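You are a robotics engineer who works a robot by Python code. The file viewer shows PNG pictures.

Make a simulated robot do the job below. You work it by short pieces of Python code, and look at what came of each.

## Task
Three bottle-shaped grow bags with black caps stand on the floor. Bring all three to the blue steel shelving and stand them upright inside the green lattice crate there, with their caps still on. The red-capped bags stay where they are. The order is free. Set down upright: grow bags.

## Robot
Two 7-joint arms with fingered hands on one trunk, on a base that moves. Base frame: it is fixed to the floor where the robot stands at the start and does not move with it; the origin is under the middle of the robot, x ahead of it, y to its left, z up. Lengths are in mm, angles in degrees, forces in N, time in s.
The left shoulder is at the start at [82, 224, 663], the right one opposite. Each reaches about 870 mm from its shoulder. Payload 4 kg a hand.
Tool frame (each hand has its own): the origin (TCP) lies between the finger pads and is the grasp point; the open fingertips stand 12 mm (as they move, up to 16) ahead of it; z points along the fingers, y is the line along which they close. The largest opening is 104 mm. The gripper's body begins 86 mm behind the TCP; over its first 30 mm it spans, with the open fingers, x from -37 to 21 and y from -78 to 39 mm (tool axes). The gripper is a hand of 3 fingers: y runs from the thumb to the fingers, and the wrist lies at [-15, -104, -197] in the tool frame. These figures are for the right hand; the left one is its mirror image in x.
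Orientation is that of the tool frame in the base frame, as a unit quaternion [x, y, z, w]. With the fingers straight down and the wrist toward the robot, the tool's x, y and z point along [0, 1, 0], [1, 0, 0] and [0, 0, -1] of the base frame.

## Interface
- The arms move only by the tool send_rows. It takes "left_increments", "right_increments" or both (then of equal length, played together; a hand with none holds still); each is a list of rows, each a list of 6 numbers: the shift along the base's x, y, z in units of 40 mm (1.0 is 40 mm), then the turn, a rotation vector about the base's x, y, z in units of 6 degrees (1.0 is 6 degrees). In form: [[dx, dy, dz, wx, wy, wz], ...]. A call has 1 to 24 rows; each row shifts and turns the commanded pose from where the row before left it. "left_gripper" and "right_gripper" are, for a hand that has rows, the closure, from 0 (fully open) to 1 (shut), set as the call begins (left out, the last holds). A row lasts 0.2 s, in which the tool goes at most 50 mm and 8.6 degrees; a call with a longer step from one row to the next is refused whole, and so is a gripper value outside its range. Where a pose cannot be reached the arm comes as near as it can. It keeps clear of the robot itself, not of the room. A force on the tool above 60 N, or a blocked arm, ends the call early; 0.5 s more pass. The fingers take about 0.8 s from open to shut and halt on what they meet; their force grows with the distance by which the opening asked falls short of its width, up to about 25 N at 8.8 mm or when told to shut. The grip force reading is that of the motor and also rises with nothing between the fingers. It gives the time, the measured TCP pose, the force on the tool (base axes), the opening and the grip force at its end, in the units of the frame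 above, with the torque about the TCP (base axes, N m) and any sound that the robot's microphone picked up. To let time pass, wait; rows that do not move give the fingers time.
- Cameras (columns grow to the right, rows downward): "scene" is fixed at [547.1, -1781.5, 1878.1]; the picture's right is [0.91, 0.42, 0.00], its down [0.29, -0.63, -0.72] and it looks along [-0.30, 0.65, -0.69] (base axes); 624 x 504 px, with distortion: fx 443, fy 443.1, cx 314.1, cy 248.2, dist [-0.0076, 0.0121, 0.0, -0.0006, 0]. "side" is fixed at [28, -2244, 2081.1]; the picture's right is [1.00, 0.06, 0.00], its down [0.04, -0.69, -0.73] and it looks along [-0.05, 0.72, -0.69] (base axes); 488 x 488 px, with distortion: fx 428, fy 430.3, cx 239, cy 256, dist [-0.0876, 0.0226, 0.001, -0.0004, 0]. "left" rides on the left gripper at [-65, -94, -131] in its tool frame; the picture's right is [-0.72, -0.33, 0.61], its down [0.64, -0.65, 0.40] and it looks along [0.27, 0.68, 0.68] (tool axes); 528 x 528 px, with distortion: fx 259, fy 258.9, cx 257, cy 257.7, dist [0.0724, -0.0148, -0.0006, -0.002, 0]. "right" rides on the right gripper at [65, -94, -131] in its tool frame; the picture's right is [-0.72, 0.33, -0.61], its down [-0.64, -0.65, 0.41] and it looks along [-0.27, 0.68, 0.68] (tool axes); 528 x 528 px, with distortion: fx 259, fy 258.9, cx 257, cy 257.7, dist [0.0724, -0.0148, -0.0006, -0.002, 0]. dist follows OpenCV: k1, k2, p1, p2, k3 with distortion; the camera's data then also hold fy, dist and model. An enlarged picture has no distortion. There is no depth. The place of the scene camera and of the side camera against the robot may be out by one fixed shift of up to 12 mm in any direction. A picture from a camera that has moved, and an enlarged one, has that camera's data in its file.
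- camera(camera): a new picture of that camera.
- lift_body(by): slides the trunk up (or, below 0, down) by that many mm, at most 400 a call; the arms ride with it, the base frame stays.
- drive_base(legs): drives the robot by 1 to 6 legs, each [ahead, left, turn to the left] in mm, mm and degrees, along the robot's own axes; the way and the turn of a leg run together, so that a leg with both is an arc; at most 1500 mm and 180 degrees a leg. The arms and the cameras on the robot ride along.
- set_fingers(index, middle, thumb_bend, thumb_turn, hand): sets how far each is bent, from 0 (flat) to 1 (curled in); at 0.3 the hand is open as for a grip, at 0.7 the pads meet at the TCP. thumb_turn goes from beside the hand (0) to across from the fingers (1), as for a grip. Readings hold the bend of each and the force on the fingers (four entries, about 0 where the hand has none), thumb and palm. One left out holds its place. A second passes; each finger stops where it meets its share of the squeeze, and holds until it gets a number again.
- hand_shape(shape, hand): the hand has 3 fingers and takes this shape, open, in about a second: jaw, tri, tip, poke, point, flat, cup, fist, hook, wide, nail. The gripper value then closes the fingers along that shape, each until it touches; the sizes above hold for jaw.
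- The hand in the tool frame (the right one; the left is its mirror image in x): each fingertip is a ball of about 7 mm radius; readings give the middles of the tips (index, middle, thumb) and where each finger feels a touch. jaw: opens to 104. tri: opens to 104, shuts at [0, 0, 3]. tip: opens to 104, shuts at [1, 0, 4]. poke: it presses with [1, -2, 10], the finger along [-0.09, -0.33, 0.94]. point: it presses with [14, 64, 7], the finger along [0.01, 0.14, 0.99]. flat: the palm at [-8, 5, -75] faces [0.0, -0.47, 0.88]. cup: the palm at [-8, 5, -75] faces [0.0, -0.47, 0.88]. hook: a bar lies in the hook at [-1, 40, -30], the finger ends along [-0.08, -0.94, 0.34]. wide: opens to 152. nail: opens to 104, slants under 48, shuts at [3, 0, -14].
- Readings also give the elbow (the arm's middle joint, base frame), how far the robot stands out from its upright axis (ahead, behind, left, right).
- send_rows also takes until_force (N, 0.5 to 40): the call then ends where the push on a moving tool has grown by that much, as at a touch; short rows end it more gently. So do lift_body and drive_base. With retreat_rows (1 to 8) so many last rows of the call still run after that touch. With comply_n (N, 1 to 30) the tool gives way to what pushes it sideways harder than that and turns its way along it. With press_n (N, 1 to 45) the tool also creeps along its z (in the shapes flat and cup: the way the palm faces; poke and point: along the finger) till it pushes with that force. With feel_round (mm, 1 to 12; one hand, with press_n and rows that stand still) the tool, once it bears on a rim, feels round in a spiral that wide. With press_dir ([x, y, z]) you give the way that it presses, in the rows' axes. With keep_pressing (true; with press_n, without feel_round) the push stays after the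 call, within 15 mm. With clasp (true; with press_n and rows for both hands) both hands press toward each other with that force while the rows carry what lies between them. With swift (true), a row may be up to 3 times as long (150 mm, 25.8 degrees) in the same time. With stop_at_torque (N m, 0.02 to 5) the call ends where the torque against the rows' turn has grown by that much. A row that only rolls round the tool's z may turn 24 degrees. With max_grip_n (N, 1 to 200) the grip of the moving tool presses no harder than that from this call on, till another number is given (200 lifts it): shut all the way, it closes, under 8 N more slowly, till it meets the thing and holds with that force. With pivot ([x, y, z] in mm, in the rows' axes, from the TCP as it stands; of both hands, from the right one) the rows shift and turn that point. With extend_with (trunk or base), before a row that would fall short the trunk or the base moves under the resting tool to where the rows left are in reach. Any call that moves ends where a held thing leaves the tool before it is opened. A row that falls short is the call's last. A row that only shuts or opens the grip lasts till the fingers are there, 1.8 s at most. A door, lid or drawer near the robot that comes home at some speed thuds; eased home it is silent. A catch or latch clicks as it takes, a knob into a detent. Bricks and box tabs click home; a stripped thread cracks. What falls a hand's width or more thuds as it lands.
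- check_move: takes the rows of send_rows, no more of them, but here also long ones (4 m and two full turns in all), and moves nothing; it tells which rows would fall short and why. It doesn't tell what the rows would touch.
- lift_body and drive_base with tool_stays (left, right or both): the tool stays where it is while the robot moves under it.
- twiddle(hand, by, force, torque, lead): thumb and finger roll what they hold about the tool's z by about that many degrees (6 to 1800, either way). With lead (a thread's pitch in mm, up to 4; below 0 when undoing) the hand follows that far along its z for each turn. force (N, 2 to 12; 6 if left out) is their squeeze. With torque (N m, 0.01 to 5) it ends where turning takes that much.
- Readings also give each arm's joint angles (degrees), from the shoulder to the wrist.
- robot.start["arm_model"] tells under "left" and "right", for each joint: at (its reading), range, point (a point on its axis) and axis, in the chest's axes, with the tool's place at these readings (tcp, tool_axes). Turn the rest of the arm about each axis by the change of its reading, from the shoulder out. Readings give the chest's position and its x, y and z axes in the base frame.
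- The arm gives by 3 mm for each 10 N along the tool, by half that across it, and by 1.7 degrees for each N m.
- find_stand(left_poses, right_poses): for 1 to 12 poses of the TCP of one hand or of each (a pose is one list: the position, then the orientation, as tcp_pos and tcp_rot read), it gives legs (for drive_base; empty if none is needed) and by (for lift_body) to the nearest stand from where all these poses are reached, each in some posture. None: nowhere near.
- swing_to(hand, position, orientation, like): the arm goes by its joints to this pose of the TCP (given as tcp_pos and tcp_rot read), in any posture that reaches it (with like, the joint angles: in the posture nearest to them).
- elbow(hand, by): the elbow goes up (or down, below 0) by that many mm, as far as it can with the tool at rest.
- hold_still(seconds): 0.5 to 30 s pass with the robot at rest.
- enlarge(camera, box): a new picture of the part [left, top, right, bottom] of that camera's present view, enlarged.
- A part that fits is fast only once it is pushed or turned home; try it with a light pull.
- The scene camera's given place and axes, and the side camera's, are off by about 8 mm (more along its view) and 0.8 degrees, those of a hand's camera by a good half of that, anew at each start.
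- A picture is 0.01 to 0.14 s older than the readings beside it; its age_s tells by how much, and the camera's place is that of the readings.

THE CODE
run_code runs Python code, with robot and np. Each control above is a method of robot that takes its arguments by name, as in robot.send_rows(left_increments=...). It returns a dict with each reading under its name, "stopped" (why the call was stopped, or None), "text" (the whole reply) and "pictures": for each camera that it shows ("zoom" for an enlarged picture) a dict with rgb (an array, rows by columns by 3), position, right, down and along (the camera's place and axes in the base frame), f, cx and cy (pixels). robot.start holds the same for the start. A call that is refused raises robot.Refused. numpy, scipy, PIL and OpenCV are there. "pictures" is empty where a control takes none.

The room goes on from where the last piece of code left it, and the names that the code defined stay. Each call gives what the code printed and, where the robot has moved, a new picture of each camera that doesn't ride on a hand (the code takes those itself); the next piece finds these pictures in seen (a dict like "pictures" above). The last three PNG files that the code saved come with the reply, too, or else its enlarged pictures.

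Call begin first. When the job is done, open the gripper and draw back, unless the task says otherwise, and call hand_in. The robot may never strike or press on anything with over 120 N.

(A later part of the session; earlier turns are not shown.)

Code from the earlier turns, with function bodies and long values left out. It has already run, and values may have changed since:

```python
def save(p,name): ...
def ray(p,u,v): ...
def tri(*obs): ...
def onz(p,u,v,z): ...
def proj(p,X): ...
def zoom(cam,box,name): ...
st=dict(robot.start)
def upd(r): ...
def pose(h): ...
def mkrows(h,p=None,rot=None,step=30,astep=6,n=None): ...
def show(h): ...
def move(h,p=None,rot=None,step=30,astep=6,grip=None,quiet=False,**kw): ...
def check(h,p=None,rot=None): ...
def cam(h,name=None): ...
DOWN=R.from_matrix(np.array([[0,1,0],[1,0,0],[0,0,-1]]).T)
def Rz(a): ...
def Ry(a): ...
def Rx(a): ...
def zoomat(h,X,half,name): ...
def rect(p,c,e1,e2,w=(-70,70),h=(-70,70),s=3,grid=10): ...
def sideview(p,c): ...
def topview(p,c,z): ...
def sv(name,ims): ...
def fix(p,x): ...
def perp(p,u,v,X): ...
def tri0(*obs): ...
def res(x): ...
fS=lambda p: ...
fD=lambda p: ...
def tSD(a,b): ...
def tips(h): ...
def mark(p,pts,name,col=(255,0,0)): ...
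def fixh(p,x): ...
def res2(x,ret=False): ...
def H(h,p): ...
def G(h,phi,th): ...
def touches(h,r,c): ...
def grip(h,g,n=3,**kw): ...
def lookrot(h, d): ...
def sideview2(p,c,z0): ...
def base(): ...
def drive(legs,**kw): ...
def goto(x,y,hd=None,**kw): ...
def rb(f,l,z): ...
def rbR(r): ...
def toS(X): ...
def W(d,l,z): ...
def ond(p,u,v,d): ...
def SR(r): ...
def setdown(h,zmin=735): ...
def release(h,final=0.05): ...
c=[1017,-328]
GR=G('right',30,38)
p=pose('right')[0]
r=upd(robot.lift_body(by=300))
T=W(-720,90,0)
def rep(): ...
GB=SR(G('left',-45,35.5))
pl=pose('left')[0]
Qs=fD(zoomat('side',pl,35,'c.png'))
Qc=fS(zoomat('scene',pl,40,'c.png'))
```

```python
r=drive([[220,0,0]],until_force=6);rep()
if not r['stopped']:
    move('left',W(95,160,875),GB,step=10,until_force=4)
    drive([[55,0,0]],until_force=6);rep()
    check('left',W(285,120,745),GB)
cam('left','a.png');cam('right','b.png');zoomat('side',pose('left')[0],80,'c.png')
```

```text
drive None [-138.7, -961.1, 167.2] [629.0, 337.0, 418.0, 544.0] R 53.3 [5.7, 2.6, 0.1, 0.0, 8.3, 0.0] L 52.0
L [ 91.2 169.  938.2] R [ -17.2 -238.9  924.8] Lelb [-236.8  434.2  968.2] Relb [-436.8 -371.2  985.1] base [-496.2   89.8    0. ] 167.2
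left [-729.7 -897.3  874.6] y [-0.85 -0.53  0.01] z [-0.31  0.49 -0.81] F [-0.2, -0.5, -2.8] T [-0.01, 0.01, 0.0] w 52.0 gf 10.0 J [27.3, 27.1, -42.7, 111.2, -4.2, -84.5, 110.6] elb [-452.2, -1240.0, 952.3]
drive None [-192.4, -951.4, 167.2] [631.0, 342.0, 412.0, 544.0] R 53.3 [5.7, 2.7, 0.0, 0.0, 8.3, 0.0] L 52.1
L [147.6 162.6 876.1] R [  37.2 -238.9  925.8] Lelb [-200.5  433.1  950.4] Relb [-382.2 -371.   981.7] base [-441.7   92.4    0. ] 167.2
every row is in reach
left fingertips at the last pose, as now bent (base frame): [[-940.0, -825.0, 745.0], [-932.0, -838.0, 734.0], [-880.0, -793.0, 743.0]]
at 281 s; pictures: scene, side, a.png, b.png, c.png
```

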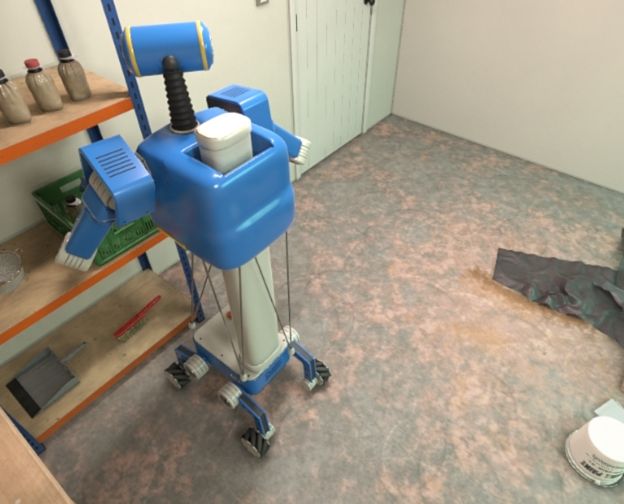

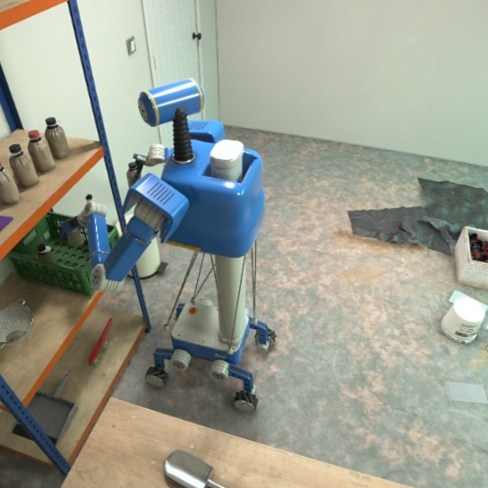

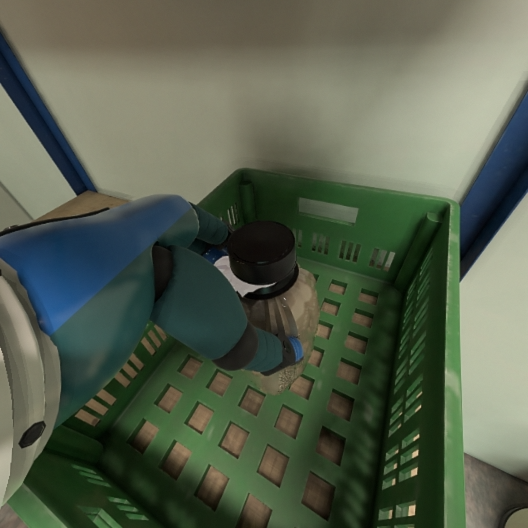

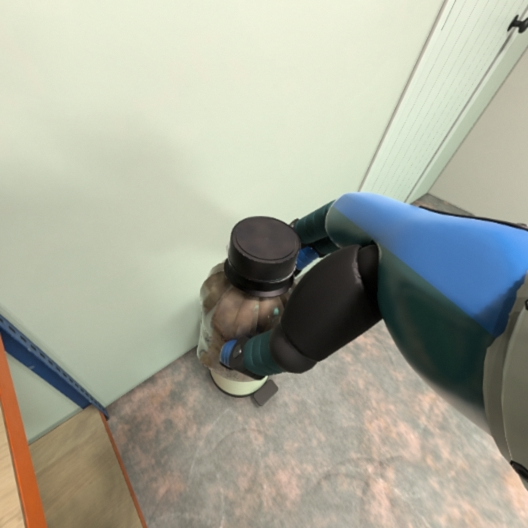

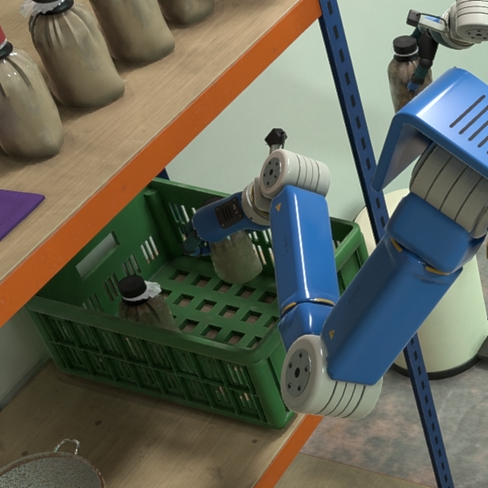

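```python
move('left',W(215,115,850),GB,step=10,until_force=4)
move('left',W(222,112,768),GB,step=6,until_force=2.5)
r=upd(robot.hold_still(seconds=1));print(r['left_mean force']);rep()
cam('left','a.png');zoom('left',[114,190,344,420],'b.png');zoomat('side',pose('left')[0],50,'c.png')
```

```text
left [-838.7 -824.3  850.4] y [-0.85 -0.53 -0.  ] z [-0.31  0.49 -0.82] F [0.7, -0.4, -2.3] T [-0.04, -0.01, -0.01] w 52.4 gf 10.3 J [36.1, 17.8, -44.0, 90.2, -4.6, -76.5, 111.6] elb [-536.9, -1160.0, 963.3]
left [-842.  -822.4  766.5] y [-0.85 -0.53 -0.  ] z [-0.3   0.5  -0.81] F [0.8, 0.5, -2.5] T [0.0, 0.02, 0.01] w 52.1 gf 9.9 J [33.4, 14.8, -47.0, 77.6, -10.0, -64.0, 116.7] elb [-516.6, -1150.9, 950.7]
[-0.18, -0.11, -2.52]
L [220.2 112.8 766.5] R [  37.7 -238.9  925.5] Lelb [-170.7  359.7  950.7] Relb [-379.3 -371.4  984.5] base [-441.9   92.4    0. ] 167.2
at 291 s; pictures: scene, side, a.png, b.png, c.png
```

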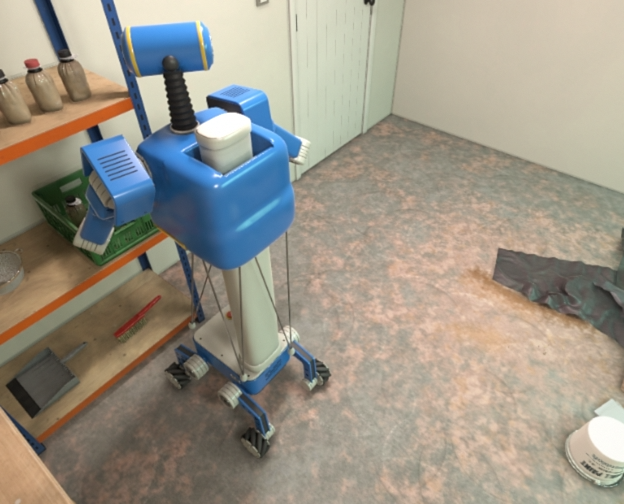

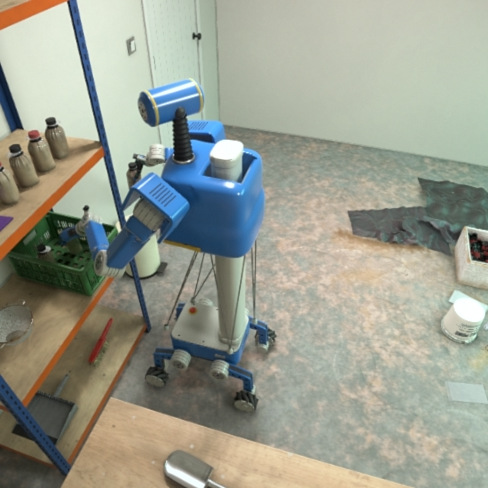

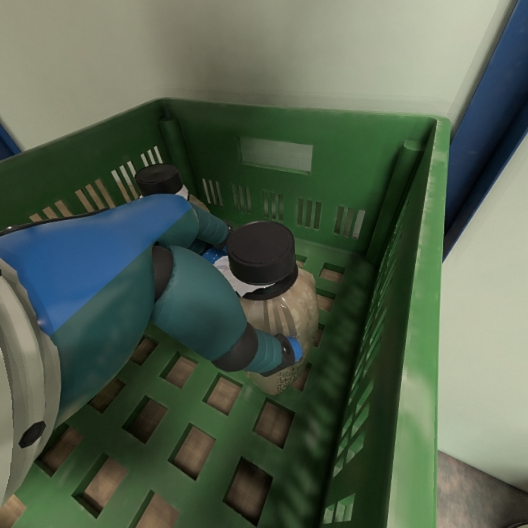

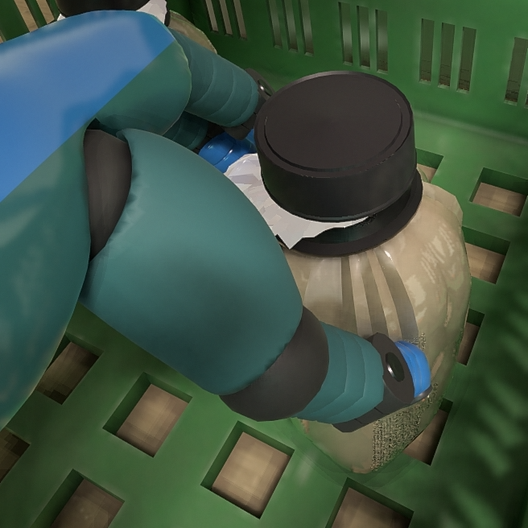

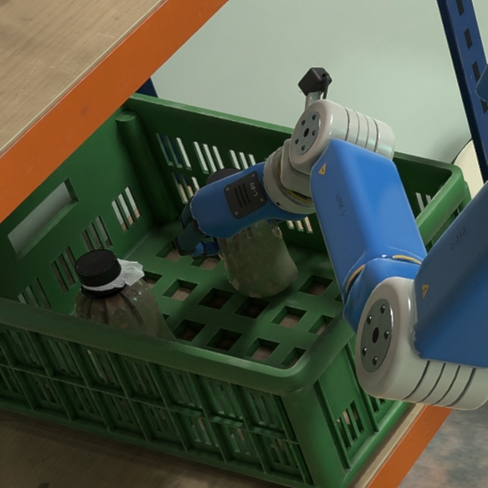

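```python
r=setdown('left')
if r['left_mean force'][2]>0 and pose('left')[0][2]<757:
    r=release('left',0.1)
cam('left','a.png');zoom('left',[114,190,344,420],'b.png');zoomat('side',pose('left')[0],50,'c.png')
```

```text
[220.2 112.3 762.7] [-0.34, -0.12, -3.04] [0.02, -0.01, -0.01] [4.8, 3.9, 0.0, 0.0, 8.5, 0.1] None
[221.4 113.  760.6] [0.1, 0.04, -2.81] [-0.02, 0.02, 0.0] [5.0, 3.8, 0.0, 0.0, 8.5, 0.1] None
[221.  112.2 758.4] [-0.24, 0.03, -2.88] [-0.01, -0.02, -0.02] [5.4, 3.3, 0.0, 0.0, 8.4, 0.1] None
[221.3 113.2 754.6] [0.09, 0.18, -2.43] [-0.01, 0.05, -0.01] [5.1, 3.7, 0.1, 0.1, 8.6, 0.0] None
[221.5 112.8 752.5] [0.08, 0.08, -1.85] [-0.01, -0.02, 0.0] [5.1, 3.7, 0.0, 0.1, 8.6, 0.1] None
[220.5 112.7 752.5] [-0.67, 1.04, 1.73] [-0.02, 0.05, -0.02] [5.2, 4.0, 0.0, 0.0, 8.7, 0.0] None
left [-842.2 -822.7  752.4] y [-0.85 -0.53 -0.  ] z [-0.31  0.5  -0.81] F [-0.4, 0.2, 2.2] T [0.02, 0.01, 0.02] w 54.2 gf 2.9 J [32.9, 14.1, -47.2, 75.0, -11.1, -61.8, 117.6] elb [-515.6, -1146.1, 945.9]
left [-842.4 -822.4  752.7] y [-0.85 -0.53 -0.  ] z [-0.3   0.5  -0.81] F [0.6, 0.2, 0.6] T [-0.04, 0.0, 0.0] w 62.1 gf 0.1 J [33.0, 14.1, -47.2, 75.0, -11.1, -61.8, 117.5] elb [-515.6, -1146.1, 945.9]
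ff [0.1, 0.2, 0.0, 0.0, 0.6, 0.0] mean [0.13, -0.18, 0.42]
  touch [-0.1, -35.1, 2.9] r 35 az 35 z 751
left [-842.6 -822.5  752.7] y [-0.85 -0.53 -0.  ] z [-0.3   0.5  -0.81] F [0.1, -0.6, 0.0] T [-0.01, 0.03, -0.01] w 72.2 gf 0.0 J [33.0, 14.1, -47.1, 75.0, -11.1, -61.8, 117.5] elb [-515.6, -1146.1, 945.9]
ff [0.0, 0.0, 0.1, 0.1, 0.2, 0.0] mean [0.22, 0.29, 0.18]
left [-842.6 -822.5  752.7] y [-0.85 -0.53 -0.  ] z [-0.3   0.5  -0.81] F [0.9, 0.0, -0.2] T [0.01, -0.02, -0.02] w 81.2 gf 0.0 J [33.0, 14.1, -47.1, 75.0, -11.1, -61.8, 117.5] elb [-515.6, -1146.1, 945.9]
ff [0.0, 0.0, 0.1, 0.1, 0.1, 0.1] mean [0.13, 0.1, -0.11]
left [-842.5 -822.5  752.7] y [-0.85 -0.53 -0.  ] z [-0.3   0.5  -0.81] F [-0.2, -0.5, -0.5] T [-0.03, 0.02, 0.0] w 94.5 gf 0.0 J [33.0, 14.1, -47.1, 75.0, -11.1, -61.8, 117.5] elb [-515.6, -1146.1, 945.9]
ff [0.1, 0.0, 0.1, 0.0, 0.0, 0.0] mean [0.08, -0.03, 0.02]
at 303 s; pictures: scene, side, a.png, b.png, c.png
```

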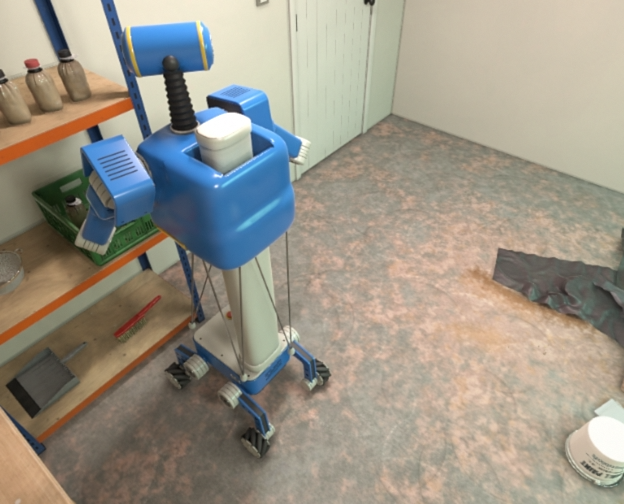

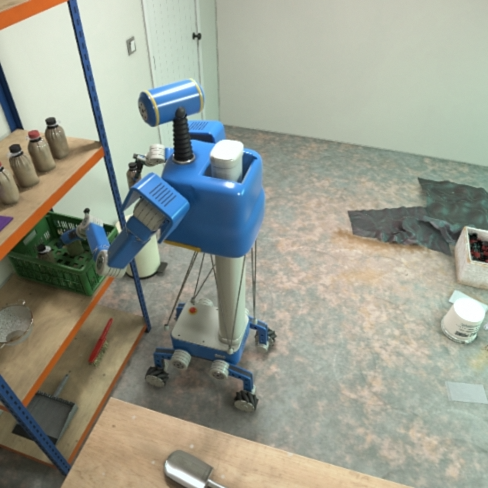

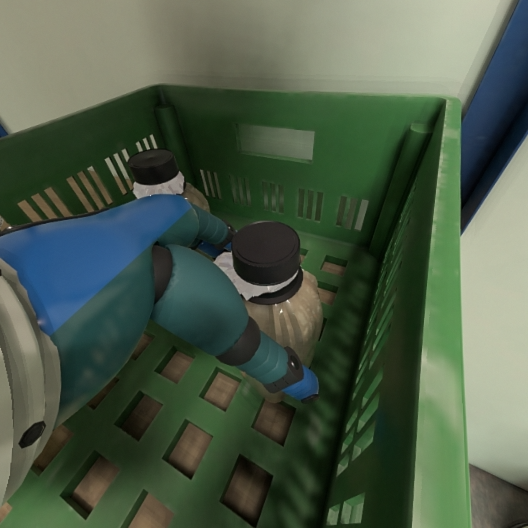

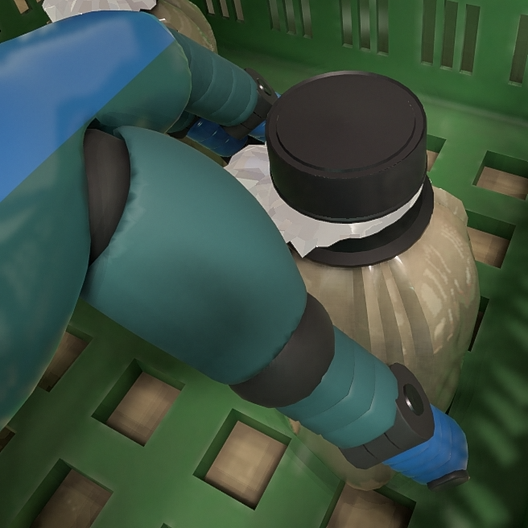

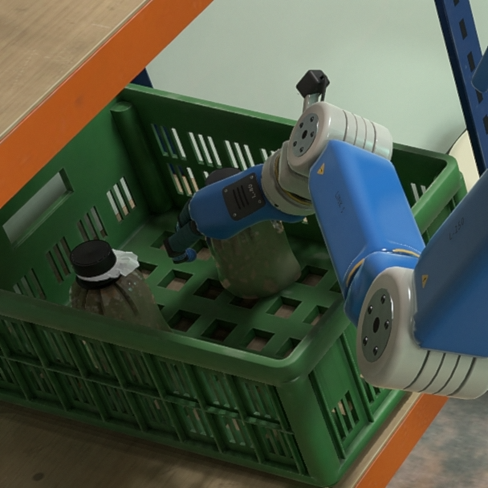

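```python
p=toS(pose('left')[0])
r=move('left',W(p[0]-2,p[1]+2,790),GB,step=5);touches('left',r,pose('left')[0])
r=move('left',W(p[0]-4,p[1]+4,865),GB,step=8);touches('left',r,pose('left')[0])
r=move('left',W(120,190,895),GB,step=12)
La=H('l',cam('left','a.png'));Lb=H('l',zoomat('left',W(222,112,750),75,'b.png'))
drive([[-310,0,0]]);rep()
zoomat('side',W(200,200,760),60,'c.png')
```

```text
left [-840.3 -824.2  787.9] y [-0.85 -0.53 -0.  ] z [-0.3   0.5  -0.81] F [0.2, 0.5, 0.1] T [0.01, -0.02, -0.02] w 94.5 gf 0.0 J [33.1, 15.6, -45.3, 81.7, -8.9, -67.1, 114.2] elb [-519.4, -1154.4, 951.0]
ff [0.1, 0.1, 0.0, 0.0, 0.1, 0.1] mean None
left [-840.7 -827.3  866.7] y [-0.85 -0.53  0.01] z [-0.31  0.48 -0.82] F [0.3, -0.3, -0.2] T [-0.01, 0.02, 0.04] w 94.5 gf 0.1 J [36.6, 18.1, -42.5, 92.0, -4.0, -78.4, 109.6] elb [-536.9, -1160.7, 965.3]
ff [0.1, 0.0, 0.0, 0.1, 0.1, 0.0] mean None
left [-761.  -920.5  895.2] y [-0.85 -0.53 -0.  ] z [-0.3   0.49 -0.81] F [-0.7, -0.2, 0.0] T [0.0, 0.0, 0.0] w 94.5 gf 0.1 J [23.0, 31.4, -39.2, 120.4, -1.7, -87.4, 108.1] elb [-489.0, -1258.8, 950.8]
drive None [111.2, -1018.3, 167.3] [615.0, 340.0, 440.0, 544.0] R 53.1 [6.1, 2.6, 0.0, 0.1, 8.5, 0.0] L 94.5
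L [-195.8  190.3  896.4] R [-275.  -239.9  926.9] Lelb [-533.9  456.6  950.4] Relb [-690.7 -371.   984.5] base [-752.6   89.3    0. ] 167.3
at 312 s; pictures: scene, side, a.png, b.png, c.png
```

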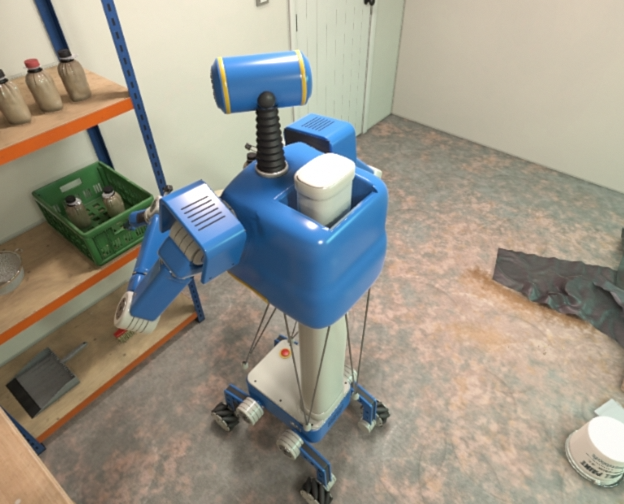

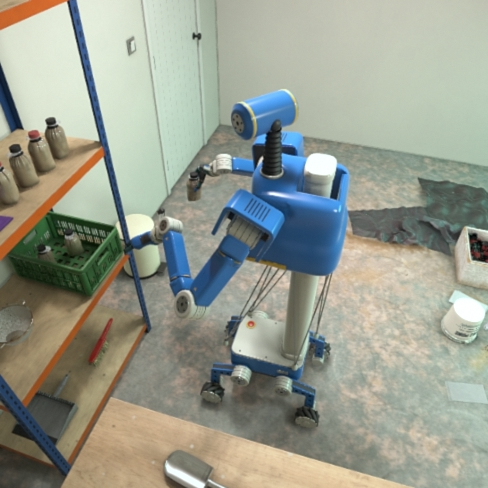

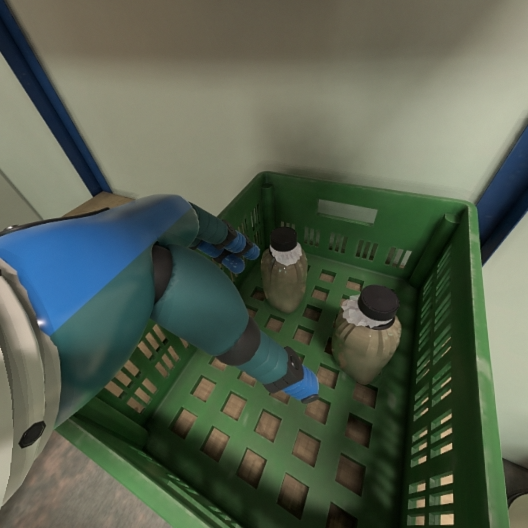

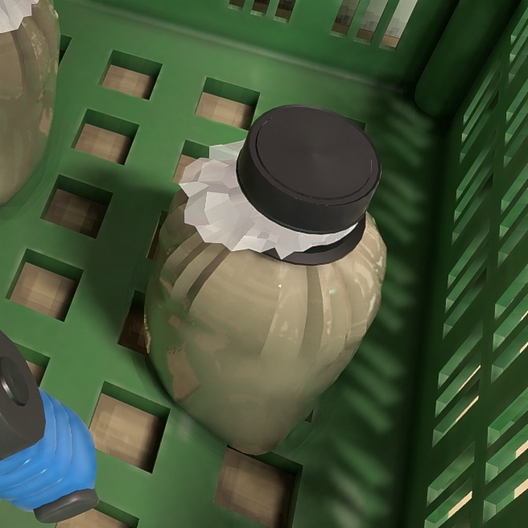

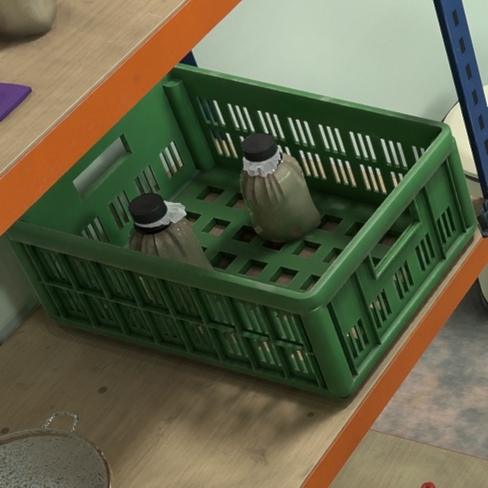

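```python
print('B at',toS(onz(Lb,315,154,810)))
move('left',rb(500,230,985),rbR(Rz(-20)*Ry(-18)*DOWN),astep=4,grip=0)
move('right',rb(570,-38,937),rbR(G('right',47,33)),step=10,astep=2)
print(st['stands out']);rep()
if st['left_elbow'][2]>1030:
    T=W(-720,280,0);goto(T[0],T[1],167)
rep()
pr=pose('right')[0]
Q=H('l',zoomat('left',pr,75,'c.png'))
Qs=fD(zoomat('side',pr,35,'c.png'))
sv('b.png',[sideview2(Q,pr,pr[2]-74),sideview2(Qs,pr,pr[2]-74)])
zoom('right',[170,190,400,420],'a.png');cam('right','c.png')
```

```text
B at [223.8 108.7 810. ]
left [ -429.4 -1128.9   981.3] y [-0.8   0.51  0.31] z [-0.26  0.16 -0.95] F [-0.4, 0.0, -0.1] T [0.0, -0.01, -0.01] w 104.1 gf 0.2 J [21.5, 85.4, -32.2, 136.2, 36.1, -43.5, 56.2] elb [-153.5, -1512.0, 1177.9]
right [-435.2 -853.6  936.4] y [-0.56  0.83  0.  ] z [-0.45 -0.3  -0.84] F [-0.3, 0.0, -2.9] T [0.02, -0.03, 0.01] w 52.8 gf 9.6 J [30.0, 20.9, -37.9, 117.8, -3.2, -97.7, 101.5] elb [-77.2, -667.1, 948.9]
[611.0, 340.0, 606.0, 376.0]
L [-252.1  320.7  983.3] R [-183.1   51.7  936.4] Lelb [-609.4  628.9 1179.2] Relb [-490.  -210.5  948.9] base [-752.6   89.3    0. ] 167.3
drive None [37.6, -1200.0, 167.1] [611.0, 339.0, 604.0, 377.0] R 52.8 [5.4, 2.8, 0.0, 0.0, 8.2, 0.0] L 104.1
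L [-216.3  506.2  982.1] R [-151.2  237.3  937.9] Lelb [-573.9  819.4 1176.4] Relb [-460.1  -19.9  948. ] base [-721.7  282.9    0. ] 167.1
e1 [0.89 0.46 0.  ]
e1 [0.91 0.4  0.  ]
at 328 s; pictures: scene, side, b.png, a.png, c.png
```

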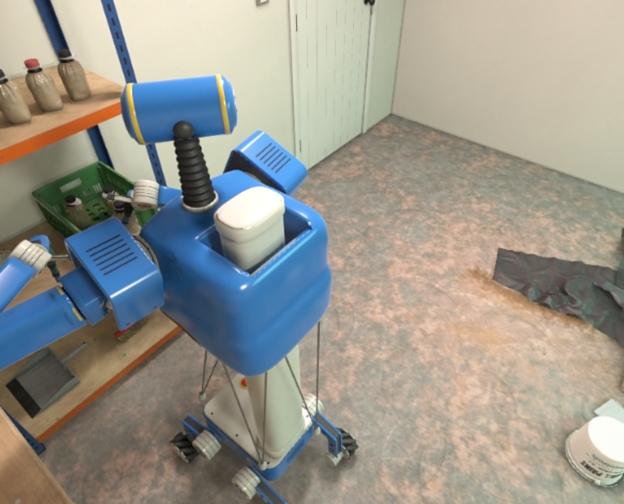

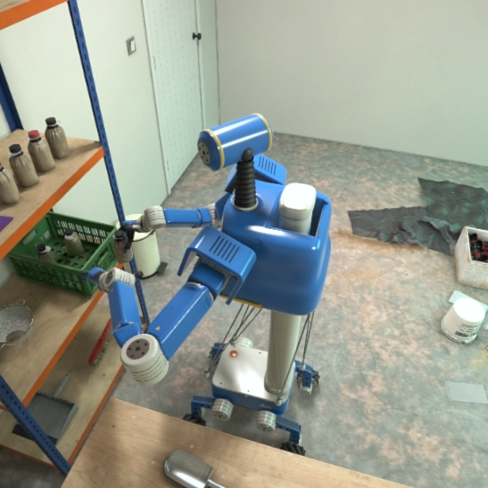

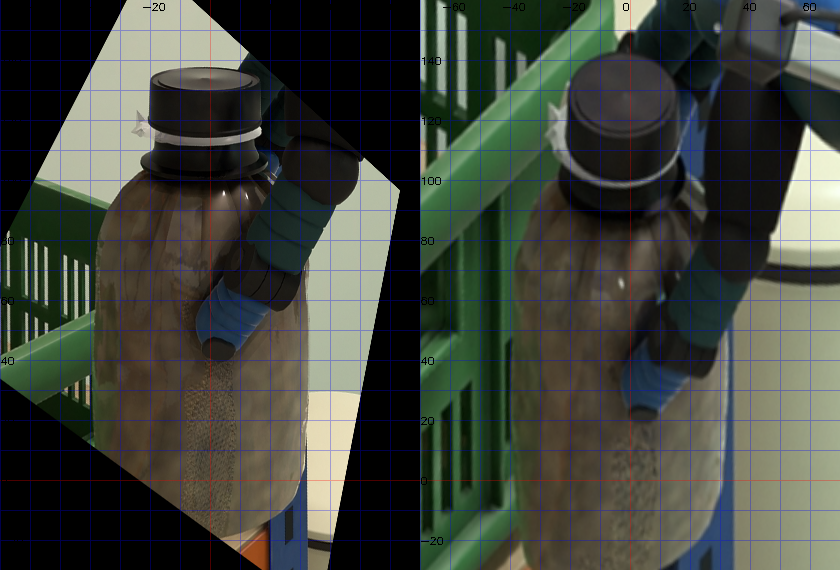

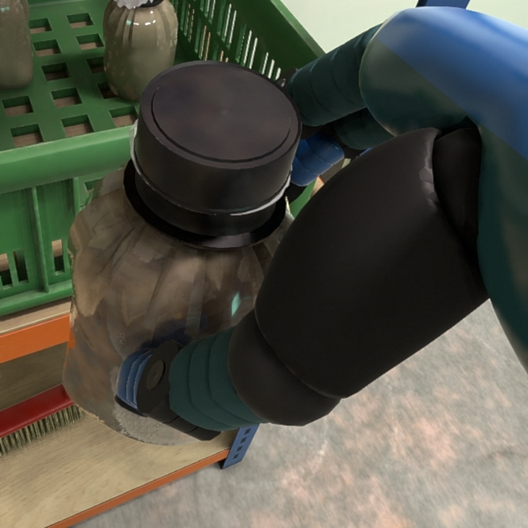

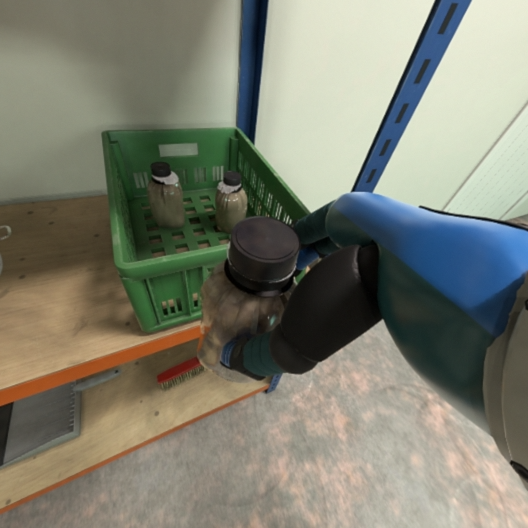

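```python
GC=SR(G('right',47,33))
r=drive([[245,0,0]],until_force=6);rep()
if not r['stopped']:
    move('right',W(130,241,880),GC,step=10,until_force=4)
    check('right',W(155,243,748),GC)
    move('right',W(155,243,830),GC,step=8,until_force=3)
    move('right',W(155,243,785),GC,step=6,until_force=2.5);rep()
cam('left','a.png');cam('right','b.png');zoomat('side',pose('right')[0],60,'c.png')
```

```text
drive None [-197.8, -1147.8, 167.3] [612.0, 344.0, 606.0, 375.0] R 52.8 [5.5, 2.7, 0.0, 0.0, 8.2, 0.0] L 104.1
L [ 28.9 509.5 980.6] R [ 95.1 241.4 936.2] Lelb [-327.   817.7 1179.6] Relb [-211.1  -22.   951.3] base [-480.6  285.     0. ] 167.3
right [-781.7 -966.3  881.6] y [-0.56  0.83  0.  ] z [-0.45 -0.3  -0.84] F [-0.5, -1.3, -3.5] T [0.02, -0.01, 0.04] w 53.2 gf 9.9 J [28.6, 19.9, -38.8, 106.8, -5.1, -86.2, 102.6] elb [-381.7, -793.7, 940.7]
every row is in reach
right fingertips at the last pose, as now bent (base frame): [[-832.0, -941.0, 748.0], [-820.0, -934.0, 739.0], [-788.0, -996.0, 746.0]]
right [-806.9 -964.5  830. ] y [-0.56  0.83  0.  ] z [-0.45 -0.3  -0.84] F [-0.3, 0.0, -3.3] T [0.0, 0.02, 0.0] w 53.6 gf 10.2 J [28.8, 18.4, -40.6, 95.7, -6.6, -76.2, 104.7] elb [-388.4, -799.8, 941.4]
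right [-807.2 -963.7  783.7] y [-0.56  0.83  0.  ] z [-0.45 -0.31 -0.84] F [0.5, 0.2, -2.9] T [0.0, 0.04, 0.01] w 53.6 gf 10.3 J [27.0, 17.8, -42.6, 89.9, -9.4, -69.5, 107.9] elb [-376.6, -807.5, 934.1]
L [ 28.7 509.8 982.2] R [154.6 242.7 783.7] Lelb [-327.   817.7 1179.6] Relb [-229.9   -6.4  934.1] base [-480.8  285.     0. ] 167.3
at 341 s; pictures: scene, side, a.png, b.png, c.png
```

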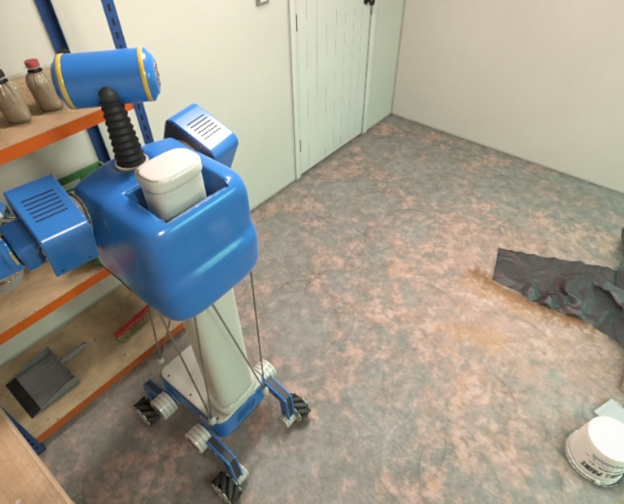

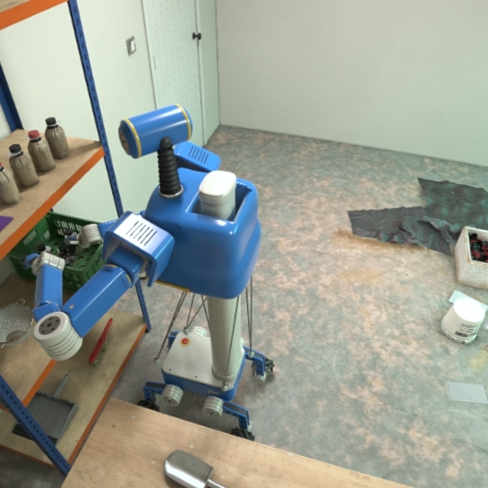

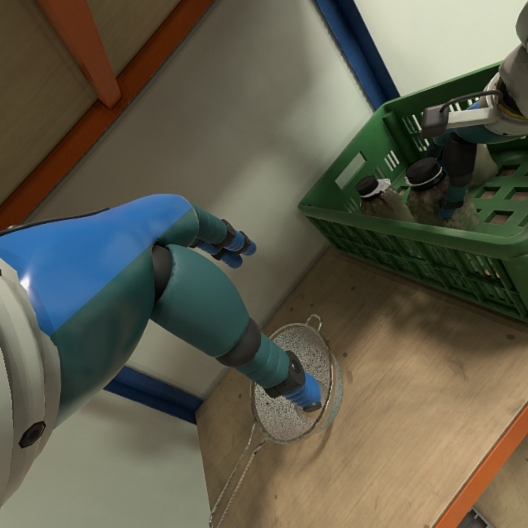

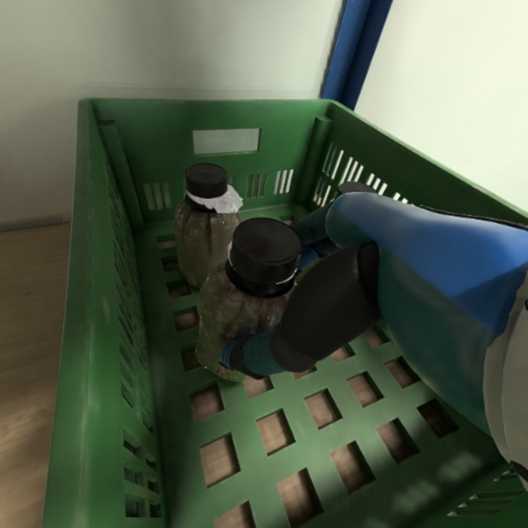

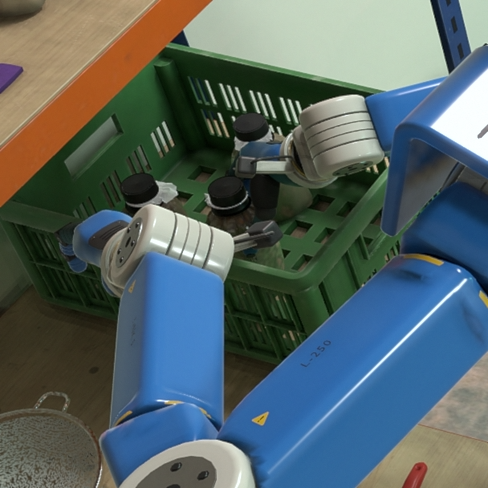

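```python
move('right',W(155,243,766),GC,step=4,until_force=2.5)
r=setdown('right')
if r['right_mean force'][2]>0 and pose('right')[0][2]<757:
    r=release('right',0.1)
cam('left','a.png');zoom('right',[170,190,400,420],'b.png');zoomat('side',pose('right')[0],50,'c.png')
```

```text
right [-808.2 -964.2  768.8] y [-0.56  0.83 -0.  ] z [-0.45 -0.3  -0.84] F [-1.0, 0.1, -1.6] T [0.01, 0.02, 0.06] w 53.6 gf 9.9 J [26.6, 16.6, -42.9, 86.7, -11.0, -67.4, 109.2] elb [-373.6, -812.4, 930.0]
[155.6 242.1 765.4] [-0.03, 0.07, -2.8] [-0.02, 0.01, 0.01] [5.9, 2.5, 0.0, 0.1, 8.1, 0.0] None
[156.  241.8 762.6] [0.12, -0.23, -2.74] [0.02, 0.0, 0.0] [6.0, 2.5, 0.0, 0.0, 8.1, 0.1] None
[156.8 241.5 759. ] [-0.17, 0.18, -2.94] [0.05, -0.03, -0.02] [6.1, 2.3, 0.1, 0.0, 8.1, 0.0] None
[155.  243.  755.7] [0.02, -0.17, -2.45] [-0.02, 0.0, 0.0] [6.0, 2.5, 0.1, 0.0, 8.4, 0.0] None
[155.1 243.1 754.3] [-0.24, -0.09, -1.71] [0.05, 0.01, 0.01] [5.9, 2.6, 0.0, 0.0, 8.4, 0.0] None
[155.1 242.3 752.6] [-0.61, -0.76, 0.48] [0.0, -0.01, 0.01] [5.2, 2.3, 0.1, 0.0, 7.9, 0.0] None
right [-807.6 -963.   752.4] y [-0.56  0.83 -0.  ] z [-0.45 -0.3  -0.84] F [0.9, -0.8, 1.1] T [0.05, 0.02, 0.01] w 55.5 gf 3.1 J [26.0, 15.9, -43.2, 84.3, -12.2, -65.2, 110.1] elb [-375.0, -817.2, 928.4]
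right [-807.6 -963.8  751.8] y [-0.56  0.83 -0.  ] z [-0.45 -0.3  -0.84] F [0.3, 0.6, -0.6] T [-0.02, 0.02, -0.01] w 60.6 gf 0.1 J [26.5, 16.4, -44.1, 84.2, -11.8, -65.3, 110.9] elb [-373.3, -814.6, 925.4]
ff [0.7, 0.1, 0.0, 0.1, 0.5, 0.0] mean [-0.05, 0.08, 0.24]
  touch [3.7, 33.6, 3.6] r 34 az 133 z 751
  touch [0.7, -37.3, 3.2] r 38 az -60 z 750
right [-807.6 -964.1  752. ] y [-0.56  0.83 -0.  ] z [-0.45 -0.3  -0.84] F [0.0, 0.1, 0.0] T [-0.02, -0.01, 0.0] w 71.1 gf 0.1 J [26.5, 16.4, -44.1, 84.3, -11.8, -65.3, 110.9] elb [-373.3, -814.6, 925.4]
ff [0.1, 0.0, 0.2, 0.1, 0.4, 0.0] mean [0.15, -0.06, -0.2]
right [-807.7 -963.9  752. ] y [-0.56  0.83 -0.  ] z [-0.45 -0.3  -0.84] F [0.6, 0.3, -0.3] T [0.0, 0.02, 0.04] w 79.1 gf 0.1 J [26.5, 16.4, -44.1, 84.3, -11.8, -65.3, 110.9] elb [-373.3, -814.6, 925.4]
ff [0.0, 0.0, 0.1, 0.0, 0.0, 0.1] mean [0.0, -0.33, -0.12]
right [-807.7 -964.   752. ] y [-0.56  0.83 -0.  ] z [-0.45 -0.3  -0.84] F [-0.7, 0.5, 0.3] T [-0.03, 0.04, -0.02] w 95.4 gf 0.1 J [26.5, 16.4, -44.1, 84.3, -11.8, -65.3, 110.9] elb [-373.3, -814.6, 925.4]
ff [0.0, 0.1, 0.0, 0.0, 0.0, 0.1] mean [-0.22, 0.09, 0.04]
at 355 s; pictures: scene, side, a.png, b.png, c.png
```

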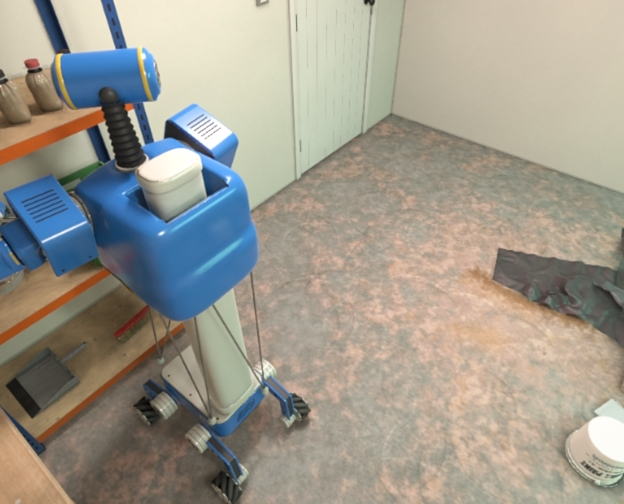

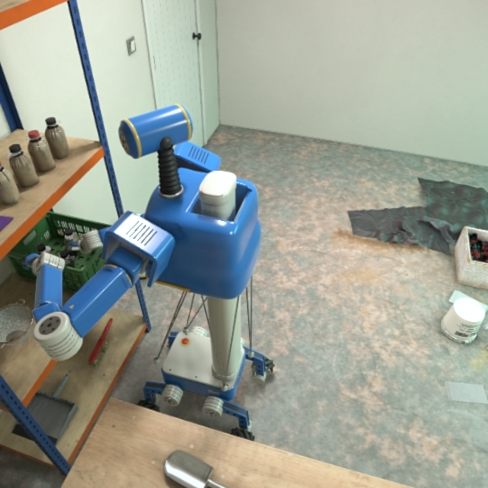

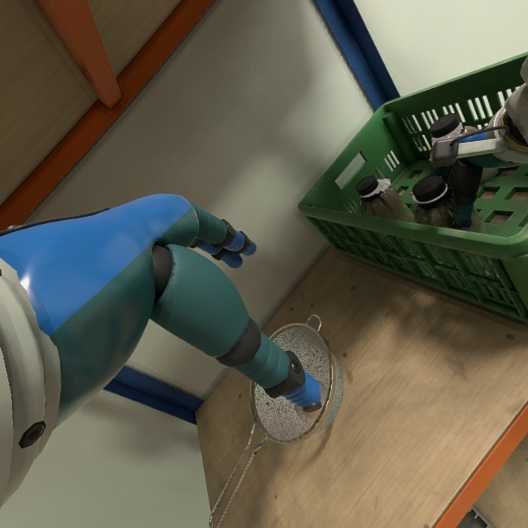

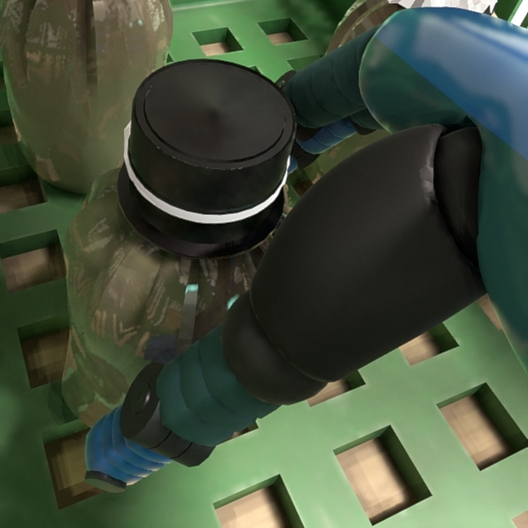

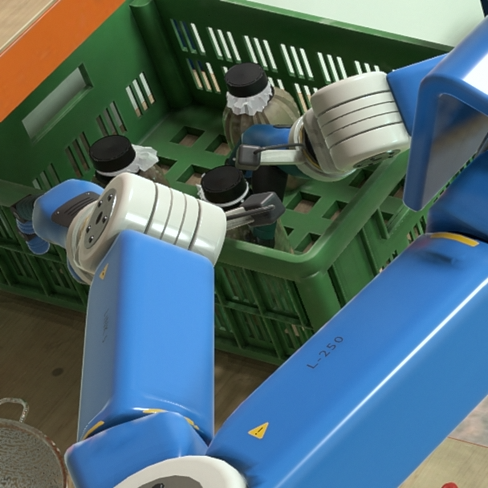

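```python
p=toS(pose('right')[0])
r=move('right',W(p[0]-4,p[1]-6,785),GC,step=5,grip=0.03);touches('right',r,pose('right')[0])
r=move('right',W(p[0]-8,p[1]-9,865),GC,step=7);touches('right',r,pose('right')[0])
r=move('right',W(100,225,905),GC,step=12)
drive([[-130,0,0]]);grip('right',0)
F1=H('r',zoomat('right',W(210,190,760),95,'a.png'))
drive([[-200,0,0]])
goto(170,-1030)
r=upd(robot.hold_still(seconds=5));rep()
F2=fD(zoomat('side',W(200,200,760),60,'b.png'));F3=fS(zoomat('scene',W(200,200,760),75,'c.png'))
```

```text
right [-802.2 -959.3  785.3] y [-0.56  0.83 -0.  ] z [-0.45 -0.3  -0.84] F [0.0, 0.4, 0.1] T [0.0, -0.01, 0.02] w 96.7 gf 0.0 J [26.3, 18.1, -42.3, 90.6, -9.6, -70.0, 107.9] elb [-372.0, -806.8, 933.3]
ff [0.0, 0.0, 0.0, 0.1, 0.0, 0.1] mean None
right [-798.9 -956.8  863.8] y [-0.56  0.83 -0.  ] z [-0.45 -0.3  -0.84] F [-1.0, 0.2, 0.1] T [0.02, 0.0, 0.01] w 96.7 gf 0.1 J [29.2, 20.0, -38.6, 101.5, -4.7, -81.3, 103.0] elb [-383.8, -793.4, 943.3]
ff [0.0, 0.0, 0.0, 0.1, 0.0, 0.1] mean None
right [-748.9 -958.2  903. ] y [-0.56  0.83  0.  ] z [-0.45 -0.31 -0.84] F [0.9, -1.1, -0.4] T [0.01, 0.0, 0.0] w 96.7 gf 0.0 J [26.3, 22.9, -37.9, 115.6, -3.9, -91.1, 101.7] elb [-368.2, -780.9, 939.2]
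drive None [-76.5, -1168.1, 166.9] [635.0, 327.0, 606.0, 392.0] R 96.7 [0.0, 0.1, 0.0, 0.0, 0.1, 0.1] L 104.1
right [-624.7 -987.3  903.7] y [-0.57  0.82  0.  ] z [-0.45 -0.31 -0.84] F [-0.4, 0.2, -0.6] T [-0.01, 0.03, 0.0] w 99.2 gf 0.0 J [26.3, 23.0, -37.8, 115.6, -3.7, -90.9, 101.5] elb [-241.0, -807.6, 942.2]
drive None [118.6, -1216.6, 167.1] [636.0, 324.0, 606.0, 392.0] R 99.2 [0.1, 0.0, 0.0, 0.1, 0.1, 0.0] L 104.1
drive None [169.1, -1036.6, 167.3] [635.0, 323.0, 604.0, 393.0] R 99.2 [0.0, 0.0, 0.1, 0.0, 0.0, 0.0] L 104.1
L [-307.4  315.5  981.4] R [-234.7   30.2  904. ] Lelb [-660.8  624.  1178.4] Relb [-568.7 -230.9  941.7] base [-813.1   94.6    0. ] 167.3
at 375 s; pictures: scene, side, a.png, b.png, c.png
```

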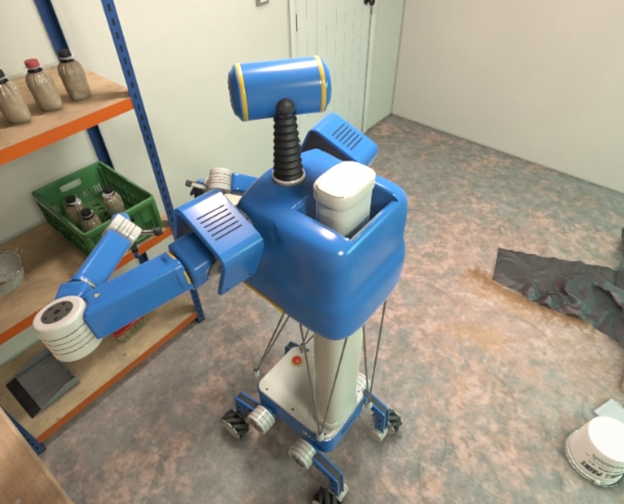

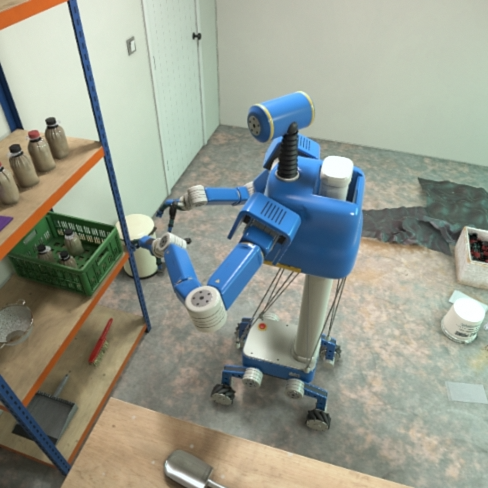

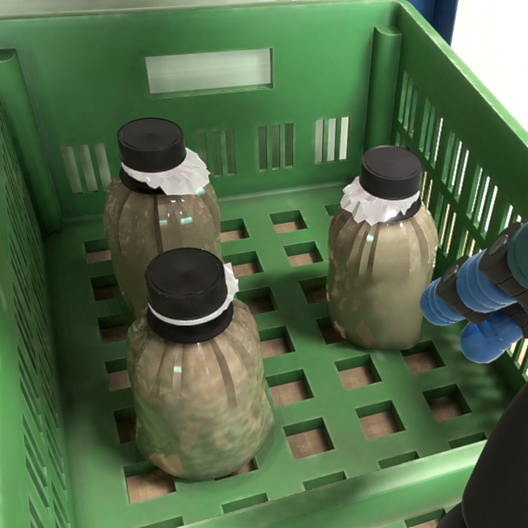

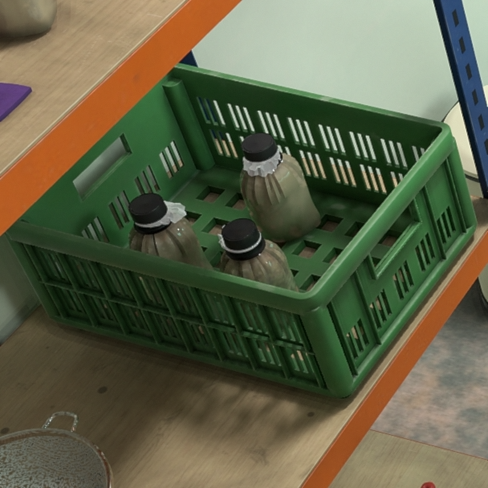

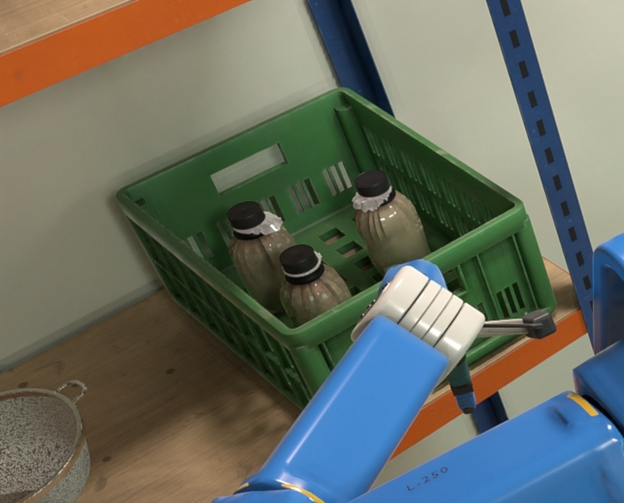

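Request:
hand_in()

```text
Handed in.
```

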